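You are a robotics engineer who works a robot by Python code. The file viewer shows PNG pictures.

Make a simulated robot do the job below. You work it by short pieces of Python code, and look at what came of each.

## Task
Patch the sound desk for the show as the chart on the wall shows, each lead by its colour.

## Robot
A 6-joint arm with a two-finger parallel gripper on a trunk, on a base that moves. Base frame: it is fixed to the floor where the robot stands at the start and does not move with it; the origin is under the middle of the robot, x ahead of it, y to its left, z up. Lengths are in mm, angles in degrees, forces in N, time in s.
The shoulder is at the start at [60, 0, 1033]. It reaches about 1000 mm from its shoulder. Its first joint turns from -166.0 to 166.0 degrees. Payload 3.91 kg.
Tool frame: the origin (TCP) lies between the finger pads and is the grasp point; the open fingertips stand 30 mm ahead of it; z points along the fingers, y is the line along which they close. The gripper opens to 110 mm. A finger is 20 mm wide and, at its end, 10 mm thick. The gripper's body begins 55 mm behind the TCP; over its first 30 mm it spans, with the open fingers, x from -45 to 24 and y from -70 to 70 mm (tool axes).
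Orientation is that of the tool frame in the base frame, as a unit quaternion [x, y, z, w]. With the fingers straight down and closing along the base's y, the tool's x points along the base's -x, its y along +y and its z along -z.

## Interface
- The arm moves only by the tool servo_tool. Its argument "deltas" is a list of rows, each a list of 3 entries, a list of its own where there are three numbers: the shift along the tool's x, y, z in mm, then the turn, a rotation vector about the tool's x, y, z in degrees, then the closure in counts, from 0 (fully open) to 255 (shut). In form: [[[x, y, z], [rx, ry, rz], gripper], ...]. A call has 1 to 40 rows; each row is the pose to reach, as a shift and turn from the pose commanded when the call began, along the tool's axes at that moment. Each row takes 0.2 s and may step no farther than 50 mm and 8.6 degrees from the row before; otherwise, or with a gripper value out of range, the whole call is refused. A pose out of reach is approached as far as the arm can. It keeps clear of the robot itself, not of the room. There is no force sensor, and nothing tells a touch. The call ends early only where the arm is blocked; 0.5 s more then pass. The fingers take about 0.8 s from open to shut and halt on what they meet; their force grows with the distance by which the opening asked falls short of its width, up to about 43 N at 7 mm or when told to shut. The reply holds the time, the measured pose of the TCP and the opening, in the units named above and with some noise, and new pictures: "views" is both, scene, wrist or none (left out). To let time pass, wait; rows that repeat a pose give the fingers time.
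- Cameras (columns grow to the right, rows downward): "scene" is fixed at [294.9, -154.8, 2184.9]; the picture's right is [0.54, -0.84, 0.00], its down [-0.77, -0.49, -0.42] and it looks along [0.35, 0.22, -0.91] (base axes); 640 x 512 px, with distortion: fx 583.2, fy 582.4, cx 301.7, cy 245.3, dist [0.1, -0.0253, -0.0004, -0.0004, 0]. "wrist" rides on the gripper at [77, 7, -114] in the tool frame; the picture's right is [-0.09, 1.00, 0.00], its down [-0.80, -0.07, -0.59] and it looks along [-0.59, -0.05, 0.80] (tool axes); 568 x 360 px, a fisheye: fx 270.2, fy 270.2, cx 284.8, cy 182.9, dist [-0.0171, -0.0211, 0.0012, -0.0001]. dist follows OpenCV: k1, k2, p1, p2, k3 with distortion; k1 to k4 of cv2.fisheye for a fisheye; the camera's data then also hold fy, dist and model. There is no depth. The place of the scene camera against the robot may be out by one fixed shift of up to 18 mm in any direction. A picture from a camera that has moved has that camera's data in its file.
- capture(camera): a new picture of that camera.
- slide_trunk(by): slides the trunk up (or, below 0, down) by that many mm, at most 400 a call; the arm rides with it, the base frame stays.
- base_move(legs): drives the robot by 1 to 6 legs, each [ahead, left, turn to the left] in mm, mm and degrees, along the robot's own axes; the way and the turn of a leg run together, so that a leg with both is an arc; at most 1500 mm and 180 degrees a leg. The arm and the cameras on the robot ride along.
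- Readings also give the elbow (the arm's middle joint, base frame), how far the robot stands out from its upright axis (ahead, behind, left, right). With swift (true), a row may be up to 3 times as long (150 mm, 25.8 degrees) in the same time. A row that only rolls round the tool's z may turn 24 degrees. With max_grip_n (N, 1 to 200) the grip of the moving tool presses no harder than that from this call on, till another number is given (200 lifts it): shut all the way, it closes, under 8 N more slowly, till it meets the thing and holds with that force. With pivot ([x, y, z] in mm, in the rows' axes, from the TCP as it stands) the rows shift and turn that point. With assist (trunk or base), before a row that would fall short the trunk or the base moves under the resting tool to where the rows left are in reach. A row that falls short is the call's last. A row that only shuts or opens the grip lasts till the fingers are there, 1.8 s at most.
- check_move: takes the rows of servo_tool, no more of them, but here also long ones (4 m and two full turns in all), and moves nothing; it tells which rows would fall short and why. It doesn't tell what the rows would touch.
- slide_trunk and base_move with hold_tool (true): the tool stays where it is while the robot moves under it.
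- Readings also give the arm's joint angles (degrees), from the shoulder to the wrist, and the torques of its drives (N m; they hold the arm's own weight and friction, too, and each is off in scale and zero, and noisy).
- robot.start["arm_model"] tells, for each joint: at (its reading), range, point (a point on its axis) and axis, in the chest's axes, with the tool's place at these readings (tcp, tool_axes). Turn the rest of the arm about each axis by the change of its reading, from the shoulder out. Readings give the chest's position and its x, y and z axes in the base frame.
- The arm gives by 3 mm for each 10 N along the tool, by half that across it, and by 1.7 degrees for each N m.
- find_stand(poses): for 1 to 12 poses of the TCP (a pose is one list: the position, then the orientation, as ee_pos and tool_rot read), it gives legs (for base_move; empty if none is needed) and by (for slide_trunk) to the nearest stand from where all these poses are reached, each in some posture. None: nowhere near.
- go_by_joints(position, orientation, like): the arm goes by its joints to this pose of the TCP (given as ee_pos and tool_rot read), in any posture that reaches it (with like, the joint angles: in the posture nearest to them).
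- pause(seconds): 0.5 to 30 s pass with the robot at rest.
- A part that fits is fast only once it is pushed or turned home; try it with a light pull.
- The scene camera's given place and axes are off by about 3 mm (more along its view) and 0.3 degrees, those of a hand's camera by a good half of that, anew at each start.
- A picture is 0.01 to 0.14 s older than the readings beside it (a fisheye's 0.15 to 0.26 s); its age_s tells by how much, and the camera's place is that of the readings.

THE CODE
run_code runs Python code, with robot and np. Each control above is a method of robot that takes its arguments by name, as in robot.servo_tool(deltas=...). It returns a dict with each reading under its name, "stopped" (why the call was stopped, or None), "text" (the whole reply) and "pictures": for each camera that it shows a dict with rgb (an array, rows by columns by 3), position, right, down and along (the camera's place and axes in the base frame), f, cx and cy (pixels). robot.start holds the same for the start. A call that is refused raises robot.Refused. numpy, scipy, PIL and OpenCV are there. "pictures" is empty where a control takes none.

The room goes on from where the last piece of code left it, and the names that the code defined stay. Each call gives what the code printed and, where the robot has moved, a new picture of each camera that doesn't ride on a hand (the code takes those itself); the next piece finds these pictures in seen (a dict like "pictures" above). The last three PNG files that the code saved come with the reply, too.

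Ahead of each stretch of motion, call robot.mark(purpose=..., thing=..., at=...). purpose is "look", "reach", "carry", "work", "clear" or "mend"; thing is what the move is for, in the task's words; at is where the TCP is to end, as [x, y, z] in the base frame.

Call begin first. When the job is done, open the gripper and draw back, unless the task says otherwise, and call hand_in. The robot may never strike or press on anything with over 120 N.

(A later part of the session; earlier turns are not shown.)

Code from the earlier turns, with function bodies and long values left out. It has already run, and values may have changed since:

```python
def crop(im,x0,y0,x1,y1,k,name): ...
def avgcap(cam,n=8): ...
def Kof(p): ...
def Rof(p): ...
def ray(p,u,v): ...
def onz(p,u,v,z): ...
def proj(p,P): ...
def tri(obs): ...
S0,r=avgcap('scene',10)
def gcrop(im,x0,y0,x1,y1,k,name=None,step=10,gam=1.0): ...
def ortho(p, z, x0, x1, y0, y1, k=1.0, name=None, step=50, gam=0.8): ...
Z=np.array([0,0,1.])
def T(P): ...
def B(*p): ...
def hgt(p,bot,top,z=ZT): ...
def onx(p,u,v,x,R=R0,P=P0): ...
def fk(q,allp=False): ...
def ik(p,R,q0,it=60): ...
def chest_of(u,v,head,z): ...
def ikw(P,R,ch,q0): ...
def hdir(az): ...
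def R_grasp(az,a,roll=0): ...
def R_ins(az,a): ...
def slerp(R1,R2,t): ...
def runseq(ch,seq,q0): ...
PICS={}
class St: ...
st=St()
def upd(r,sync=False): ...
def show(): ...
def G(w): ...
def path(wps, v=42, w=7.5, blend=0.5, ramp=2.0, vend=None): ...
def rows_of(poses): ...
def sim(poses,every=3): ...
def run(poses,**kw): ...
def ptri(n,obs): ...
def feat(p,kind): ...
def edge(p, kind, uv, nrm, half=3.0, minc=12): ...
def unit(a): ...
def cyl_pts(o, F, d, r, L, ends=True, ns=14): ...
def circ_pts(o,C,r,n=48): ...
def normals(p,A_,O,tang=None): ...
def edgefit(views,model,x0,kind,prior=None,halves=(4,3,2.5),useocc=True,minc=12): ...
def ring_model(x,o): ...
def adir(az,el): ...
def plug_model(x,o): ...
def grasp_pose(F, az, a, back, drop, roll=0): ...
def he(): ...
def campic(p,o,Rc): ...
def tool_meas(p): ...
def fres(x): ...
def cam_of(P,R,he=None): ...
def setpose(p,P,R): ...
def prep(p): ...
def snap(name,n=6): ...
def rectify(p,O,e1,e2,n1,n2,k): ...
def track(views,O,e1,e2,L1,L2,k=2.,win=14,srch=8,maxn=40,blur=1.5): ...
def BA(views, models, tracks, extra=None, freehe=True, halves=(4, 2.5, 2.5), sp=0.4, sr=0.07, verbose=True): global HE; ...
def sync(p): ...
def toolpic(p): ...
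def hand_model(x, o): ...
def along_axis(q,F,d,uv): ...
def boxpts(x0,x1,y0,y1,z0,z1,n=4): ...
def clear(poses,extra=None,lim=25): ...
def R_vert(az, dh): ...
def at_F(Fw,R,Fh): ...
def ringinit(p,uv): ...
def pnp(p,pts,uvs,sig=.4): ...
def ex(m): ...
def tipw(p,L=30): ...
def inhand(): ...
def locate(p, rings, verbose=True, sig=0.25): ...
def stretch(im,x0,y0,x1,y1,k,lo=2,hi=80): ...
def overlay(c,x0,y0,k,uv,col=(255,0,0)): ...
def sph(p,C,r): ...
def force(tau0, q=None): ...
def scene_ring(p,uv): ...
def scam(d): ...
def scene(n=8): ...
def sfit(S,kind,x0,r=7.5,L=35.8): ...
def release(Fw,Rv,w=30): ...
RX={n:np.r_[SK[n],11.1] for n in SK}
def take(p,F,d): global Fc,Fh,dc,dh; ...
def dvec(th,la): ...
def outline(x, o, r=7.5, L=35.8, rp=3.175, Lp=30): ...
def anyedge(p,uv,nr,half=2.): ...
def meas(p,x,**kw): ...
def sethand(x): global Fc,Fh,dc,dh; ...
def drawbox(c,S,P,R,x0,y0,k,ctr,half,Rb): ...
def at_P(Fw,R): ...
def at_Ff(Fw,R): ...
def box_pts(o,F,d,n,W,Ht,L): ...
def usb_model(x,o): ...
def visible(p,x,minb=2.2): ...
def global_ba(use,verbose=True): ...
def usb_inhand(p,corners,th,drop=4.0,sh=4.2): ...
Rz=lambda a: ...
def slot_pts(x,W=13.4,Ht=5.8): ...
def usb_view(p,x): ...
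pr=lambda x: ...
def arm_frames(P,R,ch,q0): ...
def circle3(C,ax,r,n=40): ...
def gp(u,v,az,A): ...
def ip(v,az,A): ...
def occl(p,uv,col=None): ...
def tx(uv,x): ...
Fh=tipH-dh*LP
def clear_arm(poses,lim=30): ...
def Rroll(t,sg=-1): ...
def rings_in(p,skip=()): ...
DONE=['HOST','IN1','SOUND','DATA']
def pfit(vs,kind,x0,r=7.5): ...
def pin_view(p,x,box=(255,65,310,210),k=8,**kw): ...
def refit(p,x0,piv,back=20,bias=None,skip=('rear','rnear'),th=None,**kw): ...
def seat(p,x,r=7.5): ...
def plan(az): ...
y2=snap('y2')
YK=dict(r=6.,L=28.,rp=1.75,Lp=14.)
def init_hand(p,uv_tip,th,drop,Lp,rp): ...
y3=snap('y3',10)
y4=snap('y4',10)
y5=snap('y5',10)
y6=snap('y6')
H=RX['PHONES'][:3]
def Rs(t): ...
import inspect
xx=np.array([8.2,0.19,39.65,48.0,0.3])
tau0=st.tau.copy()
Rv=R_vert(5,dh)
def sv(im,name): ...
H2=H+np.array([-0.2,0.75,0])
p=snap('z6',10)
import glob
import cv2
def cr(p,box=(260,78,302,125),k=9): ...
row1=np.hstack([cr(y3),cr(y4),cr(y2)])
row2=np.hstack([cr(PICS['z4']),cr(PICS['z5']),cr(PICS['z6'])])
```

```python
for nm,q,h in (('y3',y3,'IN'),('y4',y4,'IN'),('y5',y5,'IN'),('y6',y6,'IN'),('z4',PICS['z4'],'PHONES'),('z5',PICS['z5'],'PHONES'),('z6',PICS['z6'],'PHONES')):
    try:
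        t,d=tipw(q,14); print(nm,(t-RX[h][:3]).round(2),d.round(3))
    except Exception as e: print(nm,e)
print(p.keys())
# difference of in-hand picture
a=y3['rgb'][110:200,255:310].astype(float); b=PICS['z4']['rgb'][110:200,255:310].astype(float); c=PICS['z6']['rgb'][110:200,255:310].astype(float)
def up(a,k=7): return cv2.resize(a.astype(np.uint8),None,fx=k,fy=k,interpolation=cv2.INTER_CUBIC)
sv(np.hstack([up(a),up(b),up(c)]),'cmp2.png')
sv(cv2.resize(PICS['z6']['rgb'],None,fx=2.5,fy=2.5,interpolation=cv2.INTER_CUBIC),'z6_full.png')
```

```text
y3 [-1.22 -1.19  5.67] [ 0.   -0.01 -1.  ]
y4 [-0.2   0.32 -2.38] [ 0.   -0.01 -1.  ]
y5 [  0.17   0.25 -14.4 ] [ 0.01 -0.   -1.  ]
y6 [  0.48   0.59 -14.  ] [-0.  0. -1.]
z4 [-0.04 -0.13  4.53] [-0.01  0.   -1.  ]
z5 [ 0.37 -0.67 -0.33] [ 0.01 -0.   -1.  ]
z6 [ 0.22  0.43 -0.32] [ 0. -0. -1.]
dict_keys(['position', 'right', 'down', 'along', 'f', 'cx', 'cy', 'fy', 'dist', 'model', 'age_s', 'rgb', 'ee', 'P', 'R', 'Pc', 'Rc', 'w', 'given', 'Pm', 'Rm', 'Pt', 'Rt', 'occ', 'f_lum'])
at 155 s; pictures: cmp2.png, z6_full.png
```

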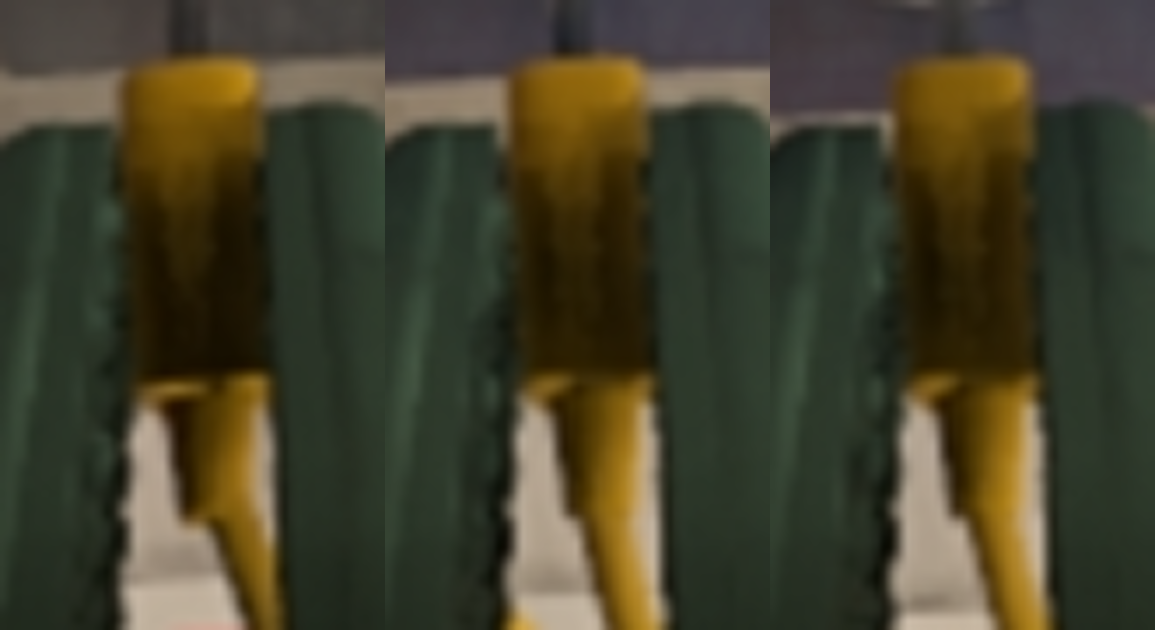

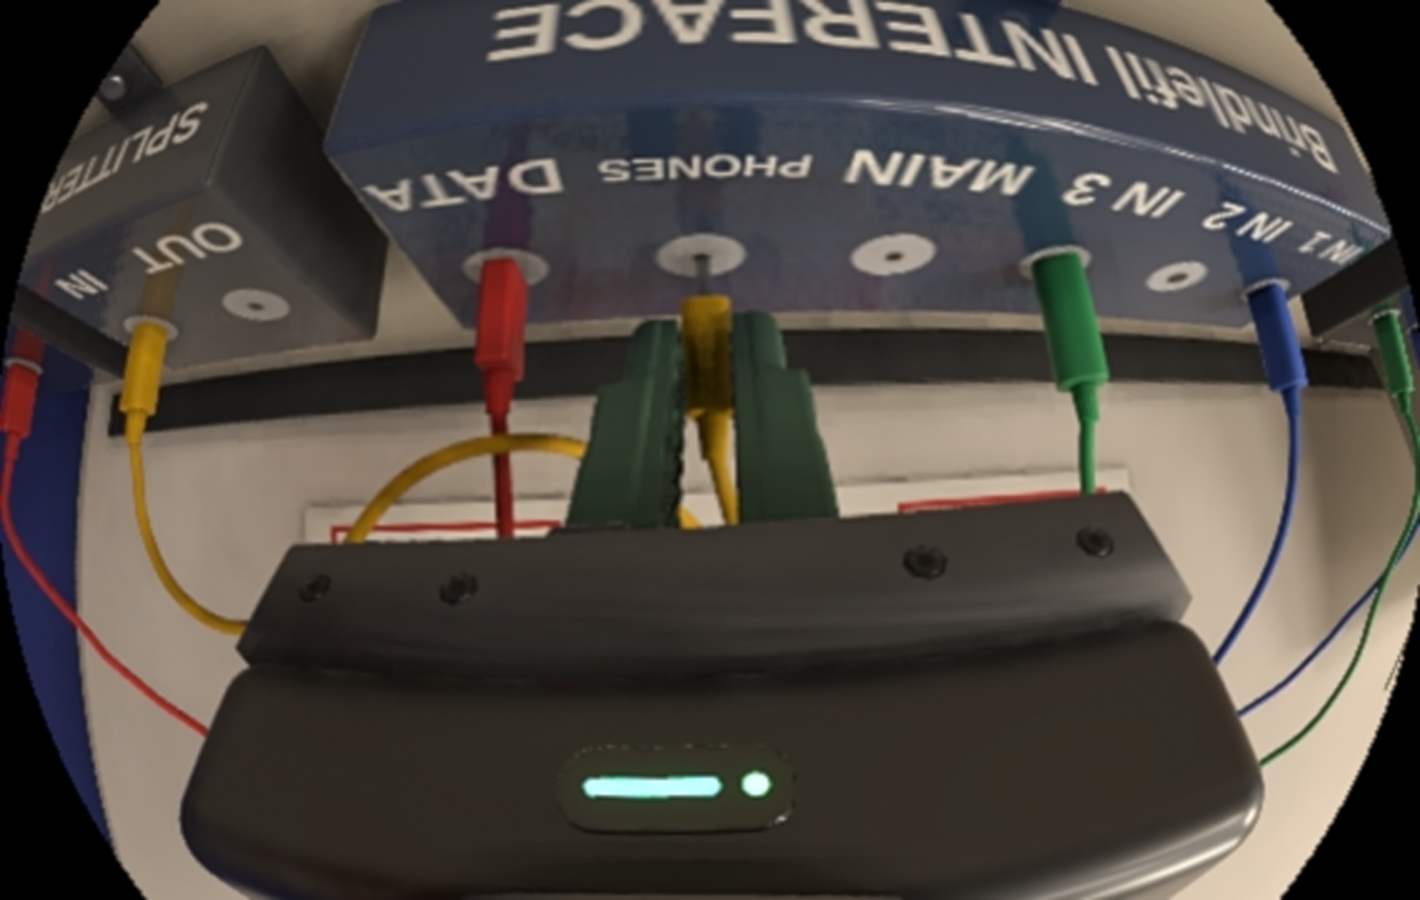

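```python
def lum(p): return p['rgb'].astype(float)@[.3,.5,.2]
names=['y2','y3','y4','z2','z3','z4','z5','z6']
Q={n:(globals()[n] if n in globals() and isinstance(globals()[n],dict) else PICS[n]) for n in names}
np.set_printoptions(linewidth=220)
for n in names:
    L=lum(Q[n]); print(n, L[97:112,280:282].mean(1).round().astype(int))
row1=np.hstack([cr(Q[n],(268,92,294,124),12) for n in ('y2','y3','y4','z2')]); row2=np.hstack([cr(Q[n],(268,92,294,124),12) for n in ('z3','z4','z5','z6')])
sv(np.vstack([row1,row2]),'cmp.png')
for n in ('y4','z4','z5','z6'):
    print(n); print(lum(Q[n])[98:110,274:289].round().astype(int))
```

```text
y2 [110 109 109 109 108 102  86  76  74  74  74  74  73  72  71]
y3 [ 90 121 135 136 135 119  80  54  51  52  52  50  48  45  44]
y4 [ 98 111 110 108 106 103  97  74  49  48  50  51  52  51  51]
z2 [180 180 180 180 180 192 218 225 213 202 196 195 206 219 217]
z3 [ 50  97 133 143 137 106  80  67  65  64  62  59  54  49  47]
z4 [ 49  96 132 142 136 106  80  67  64  64  62  59  53  49  47]
z5 [126 125 123 112  83  45  43  53  56  58  59  61  61  58  56]
z6 [125 124 123 113  81  42  42  54  58  61  62  63  62  58  56]
y4
[[100 104 106 109 108 109 110 112 113 113 114 112 111 109 106]
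 [114 114 114 112 111 109 109 110 112 113 113 114 113 113 114]
 [113 113 111 110 107 106 107 108 109 110 111 111 110 109 111]
 [109 109 107 106 104 103 104 107 108 109 110 110 109 109 110]
 [107 106 106 104 101 100 102 105 106 109 110 109 109 109 109]
 [104 104 103 103 100  98  97  98 102 105 107 107 109 109 111]
 [ 98  96  96  94  87  78  74  75  79  87  95 102 107 109 111]
 [ 91  88  86  81  69  55  49  50  54  64  80  95 105 108 111]
 [ 88  85  81  73  60  50  48  48  51  58  75  94 105 108 110]
 [ 88  87  82  74  61  51  49  51  56  69  85 100 106 107 107]
 [ 88  89  87  81  67  55  50  53  59  74  91 103 109 108 108]
 [ 89  90  90  85  72  58  51  52  59  76  94 108 113 113 112]]
z4
[[125 127 127 122 105  95  94  98 103 115 130 139 141 140 141]
 [125 127 131 135 131 129 131 133 137 139 140 141 140 140 142]
 [123 125 129 134 136 138 142 143 145 144 141 139 140 140 142]
 [124 125 126 130 134 134 134 137 144 145 144 142 143 145 144]
 [124 125 127 129 129 117 104 106 128 142 146 144 142 142 137]
 [114 121 123 125 120  98  79  81 105 125 130 122 107 100  95]
 [ 89  95  97  98  95  80  67  67  82  97 100  90  74  66  64]
 [ 60  63  64  66  70  68  65  64  69  73  72  68  62  61  62]
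 [ 55  57  58  61  68  67  65  64  67  66  66  66  63  62  63]
 [ 56  56  58  63  69  66  62  62  65  66  66  66  63  62  62]
 [ 56  57  58  62  68  63  58  59  64  64  64  65  63  62  62]
 [ 57  57  58  61  66  59  52  55  60  61  62  64  63  62  63]]
z5
[[125 127 128 127 126 124 124 125 127 129 131 132 132 133 133]
 [122 124 124 126 124 122 122 124 125 127 129 130 129 130 132]
 [118 118 120 122 120 117 113 111 109 112 116 121 124 126 129]
 [111 111 110 111 111  99  87  79  71  77  89 102 115 125 130]
 [104 104 104 103  95  69  48  41  38  44  55  77 106 124 131]
 [102 101 100  96  85  60  43  42  43  45  60  86 113 129 134]
 [100 102 100  94  81  63  53  53  57  68  90 112 126 133 135]
 [102 102 102  96  80  64  56  56  64  89 116 133 134 134 136]
 [103 104 102  98  82  65  58  58  66  94 122 139 137 135 136]
 [102 103 104 100  83  66  59  60  68  92 117 135 138 137 138]
 [103 104 105 101  86  70  61  61  70  92 116 134 137 137 135]
 [ 85  87  91  91  83  68  60  61  68  84 103 114 109 107 104]]
z6
[[127 128 128 127 125 124 124 124 127 129 130 131 133 133 134]
 [124 126 126 125 123 123 123 123 125 126 127 128 129 130 132]
 [119 119 121 120 116 114 112 113 118 120 122 124 126 127 129]
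 [110 110 110 106  95  85  79  82  94 106 114 122 128 129 130]
 [103 102  93  77  55  43  40  43  56  77 100 118 129 131 132]
 [100  98  89  69  46  39  41  42  50  77 104 124 132 134 135]
 [100 100  93  79  61  54  55  54  61  85 112 130 133 134 135]
 [100 100  98  92  75  63  58  58  65  89 114 131 133 134 136]
 [ 99 100 100  96  81  66  61  61  67  88 112 130 134 134 136]
 [ 98 100 101  98  84  68  61  62  70  92 117 136 138 138 137]
 [100 102 103  99  85  70  62  63  71  89 115 136 139 135 125]
 [ 92  97  99  95  81  68  61  62  68  80  98 113 109 104  94]]
at 155 s; pictures: cmp.png
```

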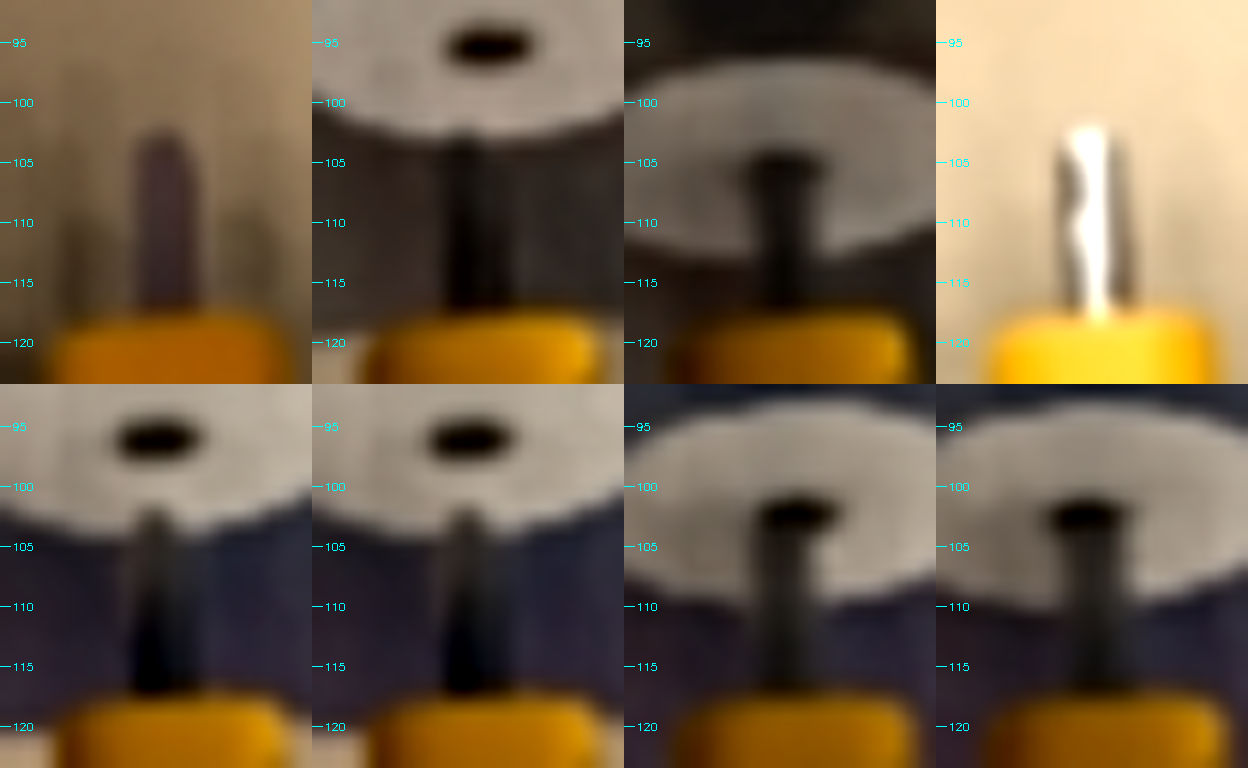

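```python
H3=H2+np.array([1.0,-0.25,0])
run([(at_F(H2+(H3-H2)*s+[0,0,14-4],Rv,Fh),Rv,255) for s in (0.5,1.0)]); print(force(tau0))
p=snap('z7',10); locate(p,rings_in(p,DONE)); print(tipw(p,14),H)
sv(pin_view(p,xx,(258,80,305,190),10,**YK),'z7_pin.png')
```

```text
t 155.0 TCP(table) [ 883.31 -160.47  951.1 ] meas-cmd [-1.54 -1.17  0.58] rot [-0.06 -0.2   0.28] w 10.8 stopped None
   q [  1.9  35.   86.   28.8  20.1 -38.5] tau [ -0.32 -18.45  -7.04  -0.69  -0.64  -0.02] chest [230.16 -31.51 977.2 ]
[-2.11  0.31  1.98]
locate [-0.54  0.52 -0.49] [-0.08  0.03 -0.11] [(np.int64(48), 0.08), (np.int64(48), 0.11), (np.int64(46), 0.1), (np.int64(48), 0.09)]
(array([ 903.63, -157.9 ,  902.85]), array([ 0., -0., -1.])) [ 904.41 -158.01  905.57]
at 155 s; pictures: scene, z7_pin.png
```

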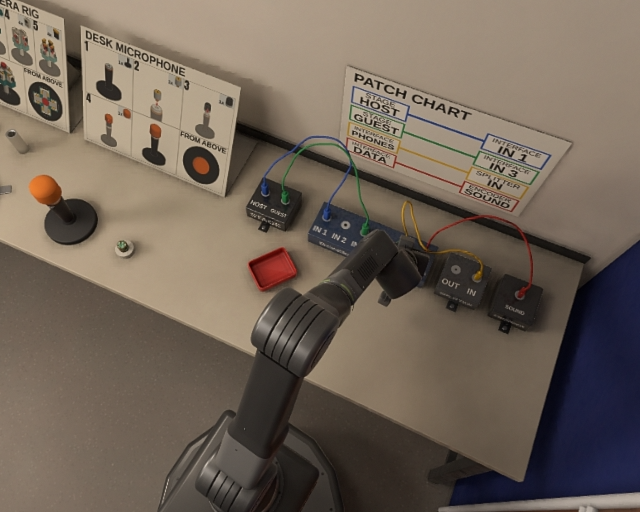

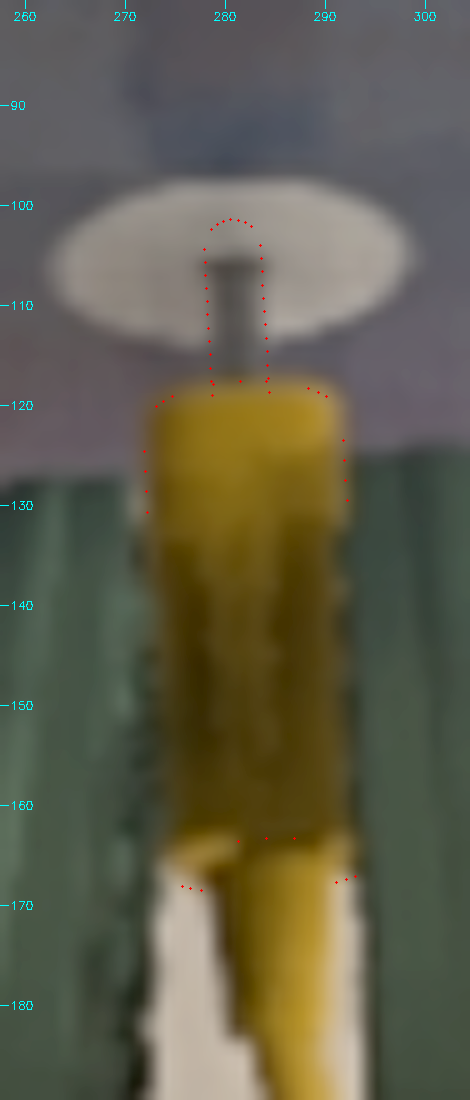

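```python
H2=H3+np.array([-1.2,0,0])
run(path([(at_F(H2+[0,0,2],Rv,Fh),Rv,None,4),(at_F(H2+[0,0,-8],Rv,Fh),Rv,None,3)],ramp=1)); print(force(tau0))
p=snap('z8',10); locate(p,rings_in(p,DONE+['PHONES'])); print(tipw(p,0),H)
sv(seat(p,None),'z8_seat.png')
```

```text
t 156.6 TCP(table) [ 883.48 -159.99  940.8 ] meas-cmd [-0.17 -0.69  8.28] rot [-0.04 -1.07  0.18] w 10.8 stopped None
   q [  2.3  36.1  86.3  33.2  18.2 -43.2] tau [ 0.52 -8.85 -0.36 -0.42  0.97 -0.09] chest [229.29 -29.68 979.5 ]
[-0.75  1.43 17.77]
locate [-0.52  0.04 -0.45] [-0.09  0.05 -0.06] [(np.int64(48), 0.1), (np.int64(48), 0.12), (np.int64(48), 0.1)]
(array([ 903.41, -157.95,  905.97]), array([ 0.02, -0.  , -1.  ])) [ 904.41 -158.01  905.57]
at 157 s; pictures: scene, z8_seat.png
```

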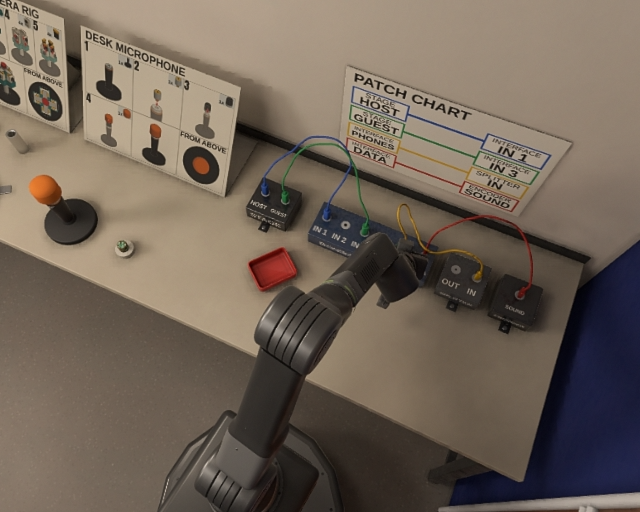

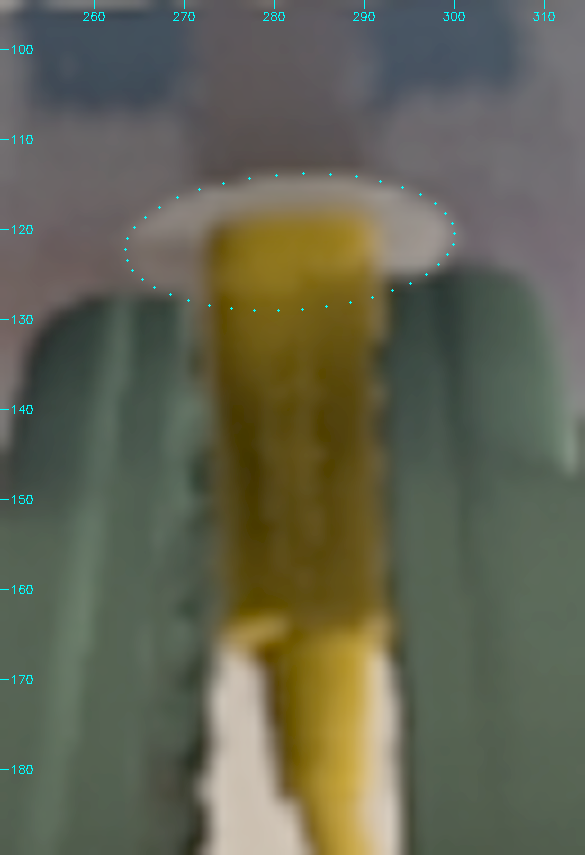

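```python
run([(at_F(H2+[0,0,dz],Rv,Fh),Rv,255) for dz in (-3.2,1.7)]); print(force(tau0))
p=snap('z9',10); locate(p,rings_in(p,DONE+['PHONES'])); print(tipw(p,0),H)
sv(seat(p,None),'z9_seat.png')
sv(cv2.resize(p['rgb'],None,fx=2.5,fy=2.5,interpolation=cv2.INTER_CUBIC),'z9_full.png')
S12=scene(); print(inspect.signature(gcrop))
sv(cv2.resize(S12['rgb'][150:350,330:570],None,fx=5,fy=5,interpolation=cv2.INTER_CUBIC),'S12.png')
```

```text
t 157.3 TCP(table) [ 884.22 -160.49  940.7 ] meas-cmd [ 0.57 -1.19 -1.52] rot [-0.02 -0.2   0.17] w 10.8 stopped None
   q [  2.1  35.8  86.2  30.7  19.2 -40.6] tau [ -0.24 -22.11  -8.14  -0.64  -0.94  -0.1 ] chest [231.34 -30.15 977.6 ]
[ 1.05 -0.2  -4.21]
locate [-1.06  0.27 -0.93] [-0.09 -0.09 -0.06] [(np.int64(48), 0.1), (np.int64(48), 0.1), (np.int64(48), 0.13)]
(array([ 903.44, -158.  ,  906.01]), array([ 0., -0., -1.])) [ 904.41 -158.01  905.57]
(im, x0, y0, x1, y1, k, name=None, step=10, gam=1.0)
at 157 s; pictures: scene, z9_seat.png, z9_full.png, S12.png
```

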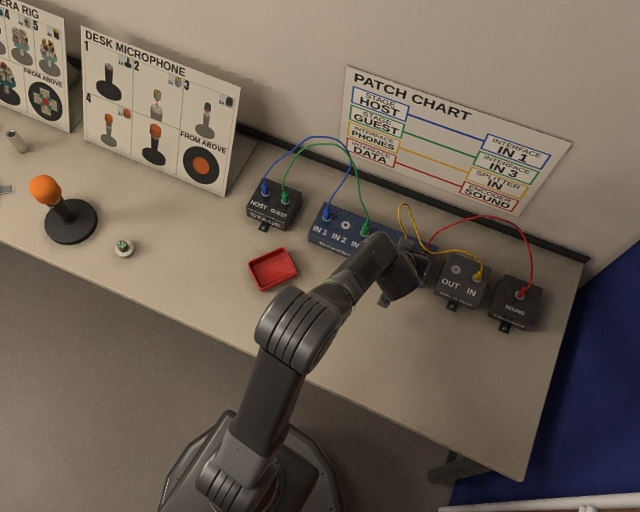

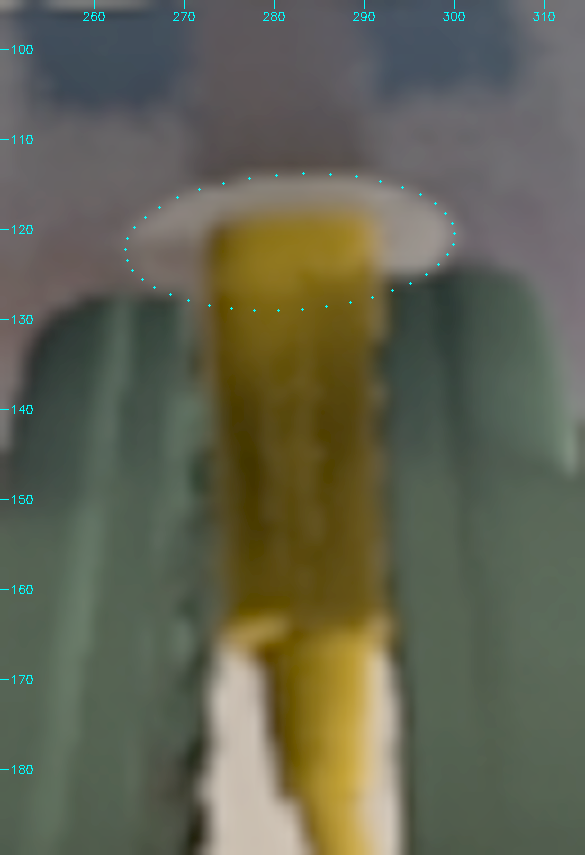

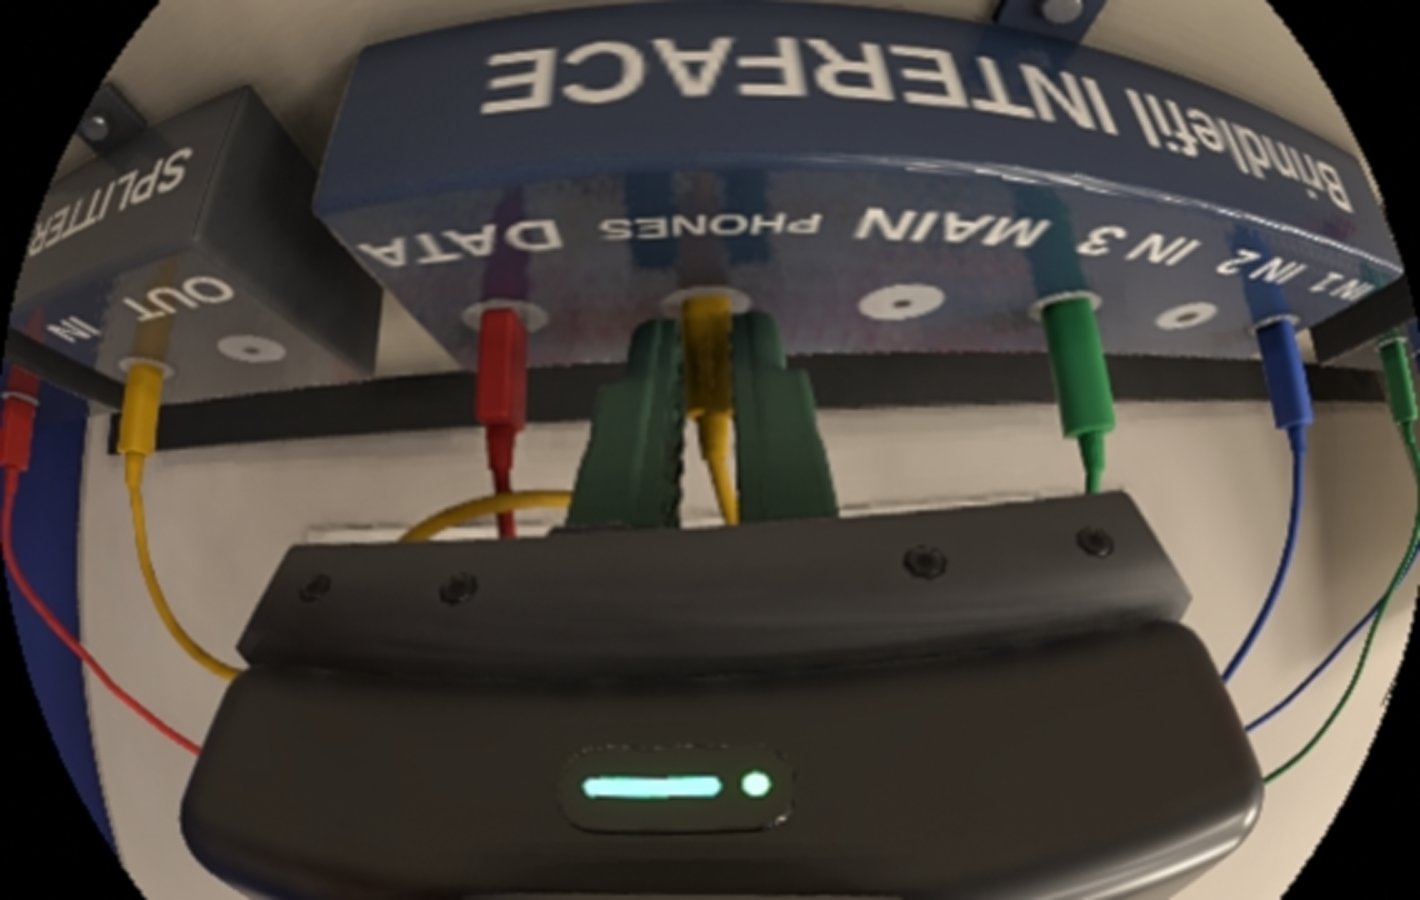

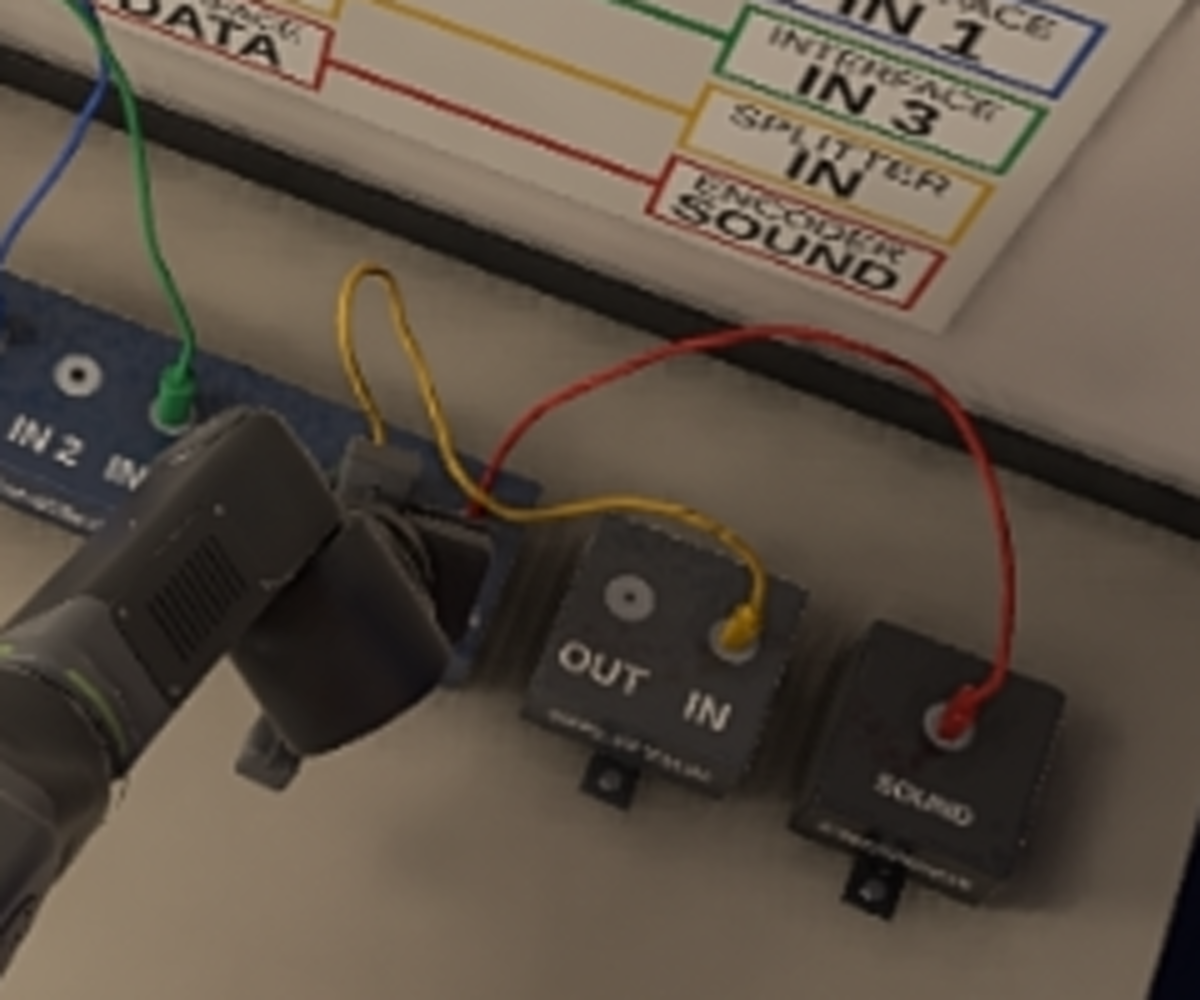

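```python
DONE.append('PHONES')
Pend=B(735,-175,1030)
rel=release(H2+[0,0,-0.6],Rv,25)
save=(st.Pc.copy(),st.Rc,st.g)
st.Pc,st.Rc,st.g=rel[-1]
ps=path([(st.Pc-hdir(5)*45+Z*38,Rv,None,28),(Pend,Rv,0)])
st.Pc,st.Rc,st.g=save
for P_,R_,g_ in rel+ps: print(T(P_).round(1),g_)
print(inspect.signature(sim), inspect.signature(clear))
```

```text
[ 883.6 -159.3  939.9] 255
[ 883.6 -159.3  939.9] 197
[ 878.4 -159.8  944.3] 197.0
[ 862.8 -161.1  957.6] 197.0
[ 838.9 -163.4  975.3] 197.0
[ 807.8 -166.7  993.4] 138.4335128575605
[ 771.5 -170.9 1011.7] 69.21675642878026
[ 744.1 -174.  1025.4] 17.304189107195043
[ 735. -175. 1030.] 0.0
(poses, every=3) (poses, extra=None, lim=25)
at 157 s; pictures: none, as the robot has not moved
```

```python
robot.mark(purpose='clear',thing='yellow plug in interface PHONES',at=Pend.round().tolist())
run(rel+ps)
pf=snap('fin',10); Sf=scene()
sv(cv2.resize(pf['rgb'],None,fx=2.5,fy=2.5,interpolation=cv2.INTER_CUBIC)[::-1,::-1],'fin_w.png')
sv(cv2.resize(Sf['rgb'][50:350,220:590],None,fx=4,fy=4,interpolation=cv2.INTER_CUBIC),'fin_s.png')
sv(np.hstack([S0['rgb'],Sf['rgb']]),'fin_cmp.png')
```

```text
t 160.1 TCP(table) [ 734.29 -175.34 1027.8 ] meas-cmd [-0.71 -0.34 -2.2 ] rot [ 0.08 -0.45  0.22] w 110.0 stopped None
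   q [  8.9  12.7 102.3  31.2  28.2 -44.6] tau [ -0.67 -11.06  -7.25  -0.64  -0.27  -0.01] chest [231.5  -31.28 977.4 ]
at 160 s; pictures: scene, fin_w.png, fin_s.png, fin_cmp.png
```

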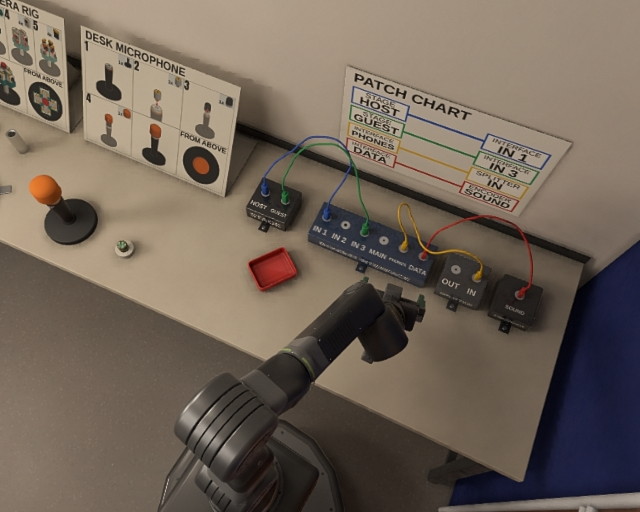

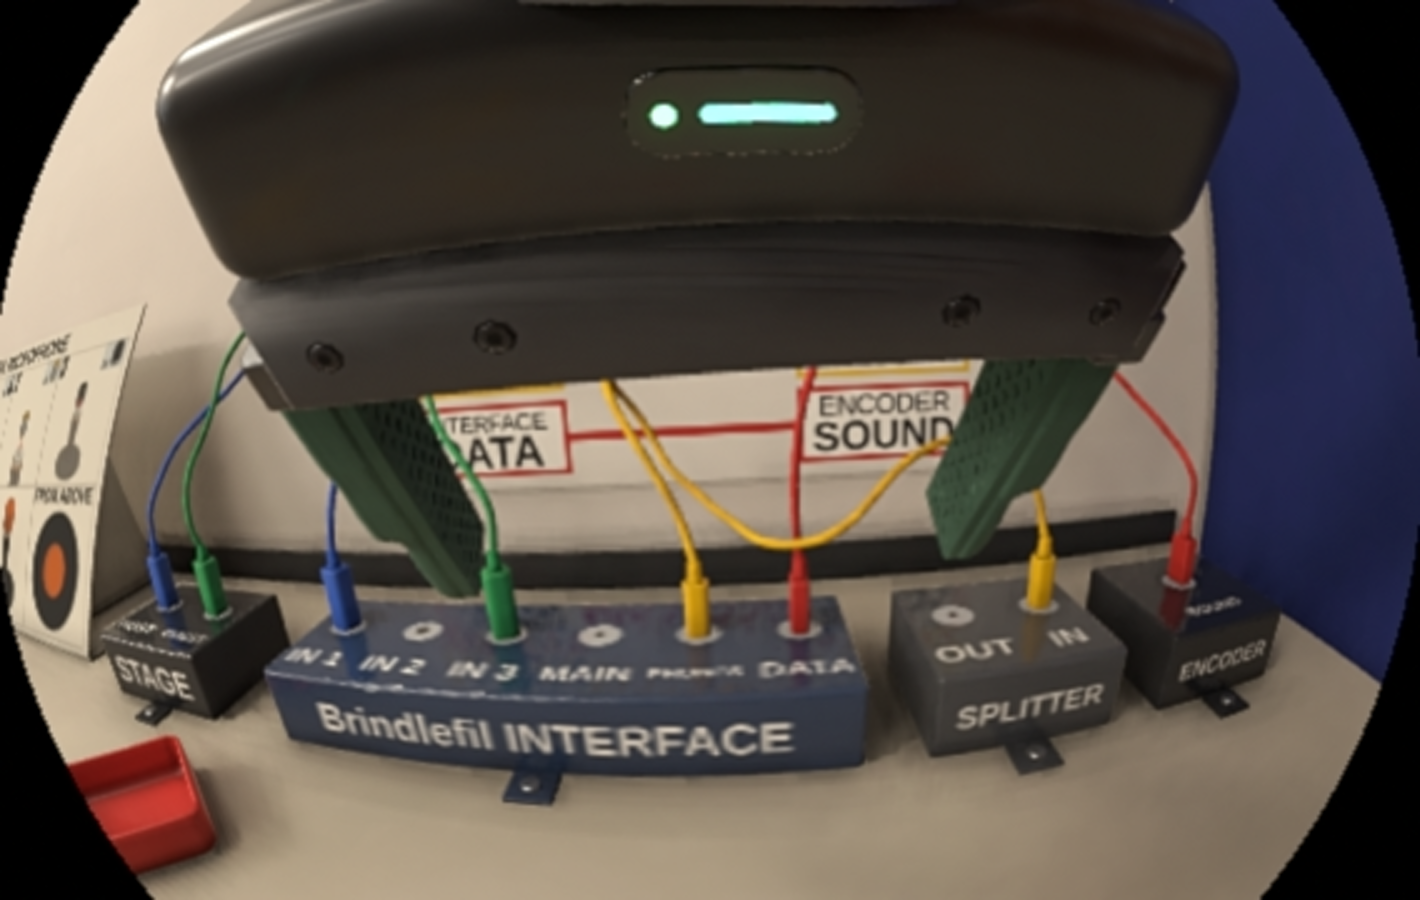

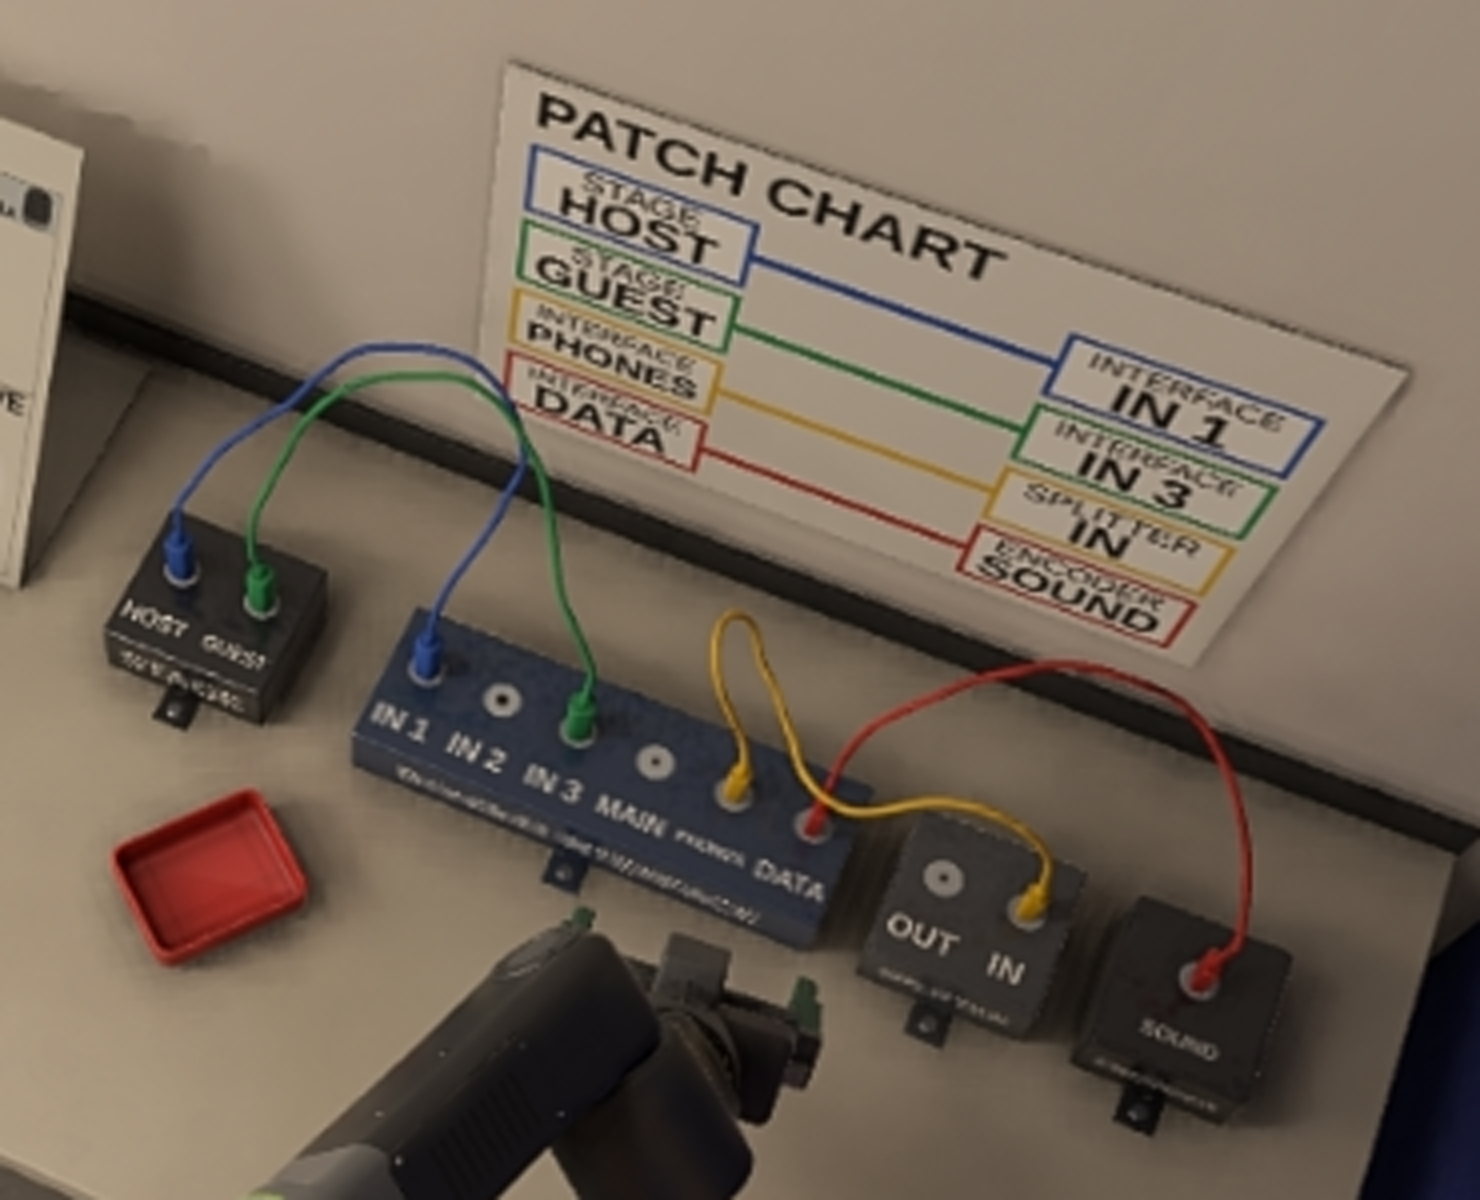

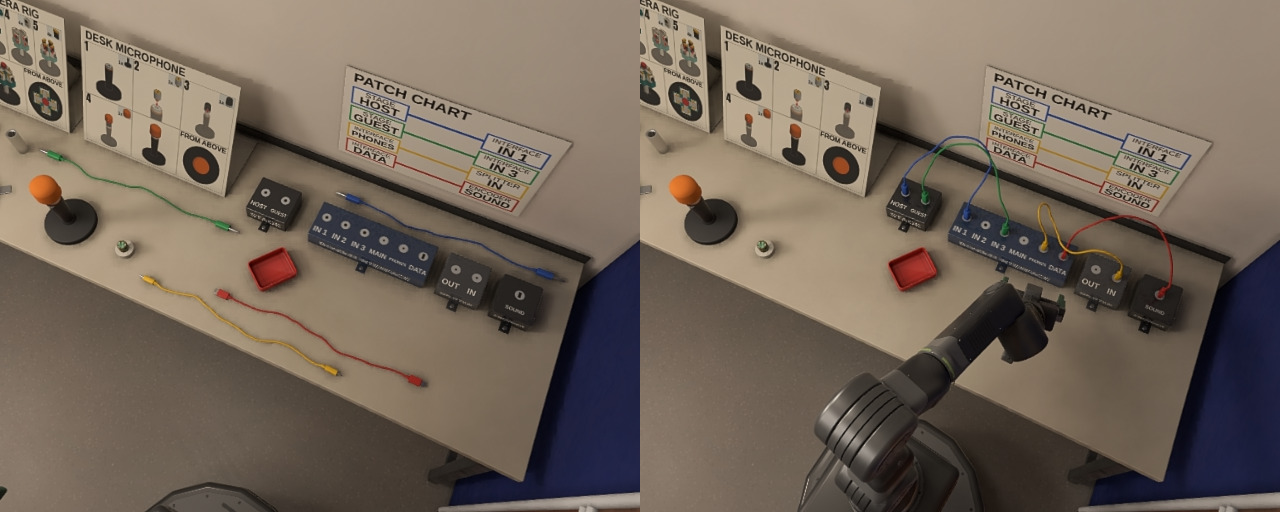

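```python
im=pf['rgb'][::-1,::-1]
cs=[(66,236),(85,238),(136,243),(201,246),(278,246),(319,243),(416,234),(472,226)]
tiles=[]
for x,y in cs:
    a=im[y-22:y+18,x-15:x+15].astype(np.float32)
    a=cv2.resize(a,None,fx=10,fy=10,interpolation=cv2.INTER_CUBIC)
    tiles.append((np.clip(a/255,0,1)**0.75*255).astype(np.uint8))
sv(np.vstack([np.hstack(tiles[:4]),np.hstack(tiles[4:])]),'fin_plugs.png')
```

```text
at 160 s; pictures: fin_plugs.png
```

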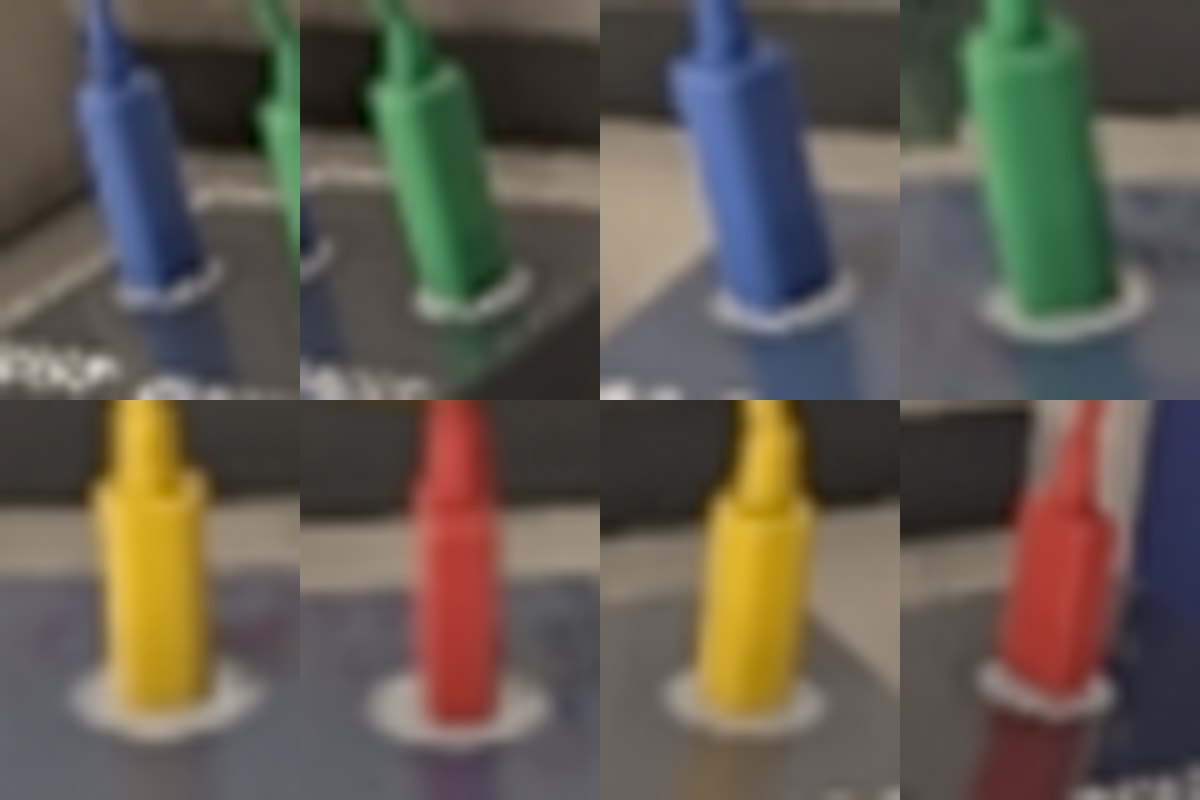

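Request:
hand_in()

```text
Handed in.
```

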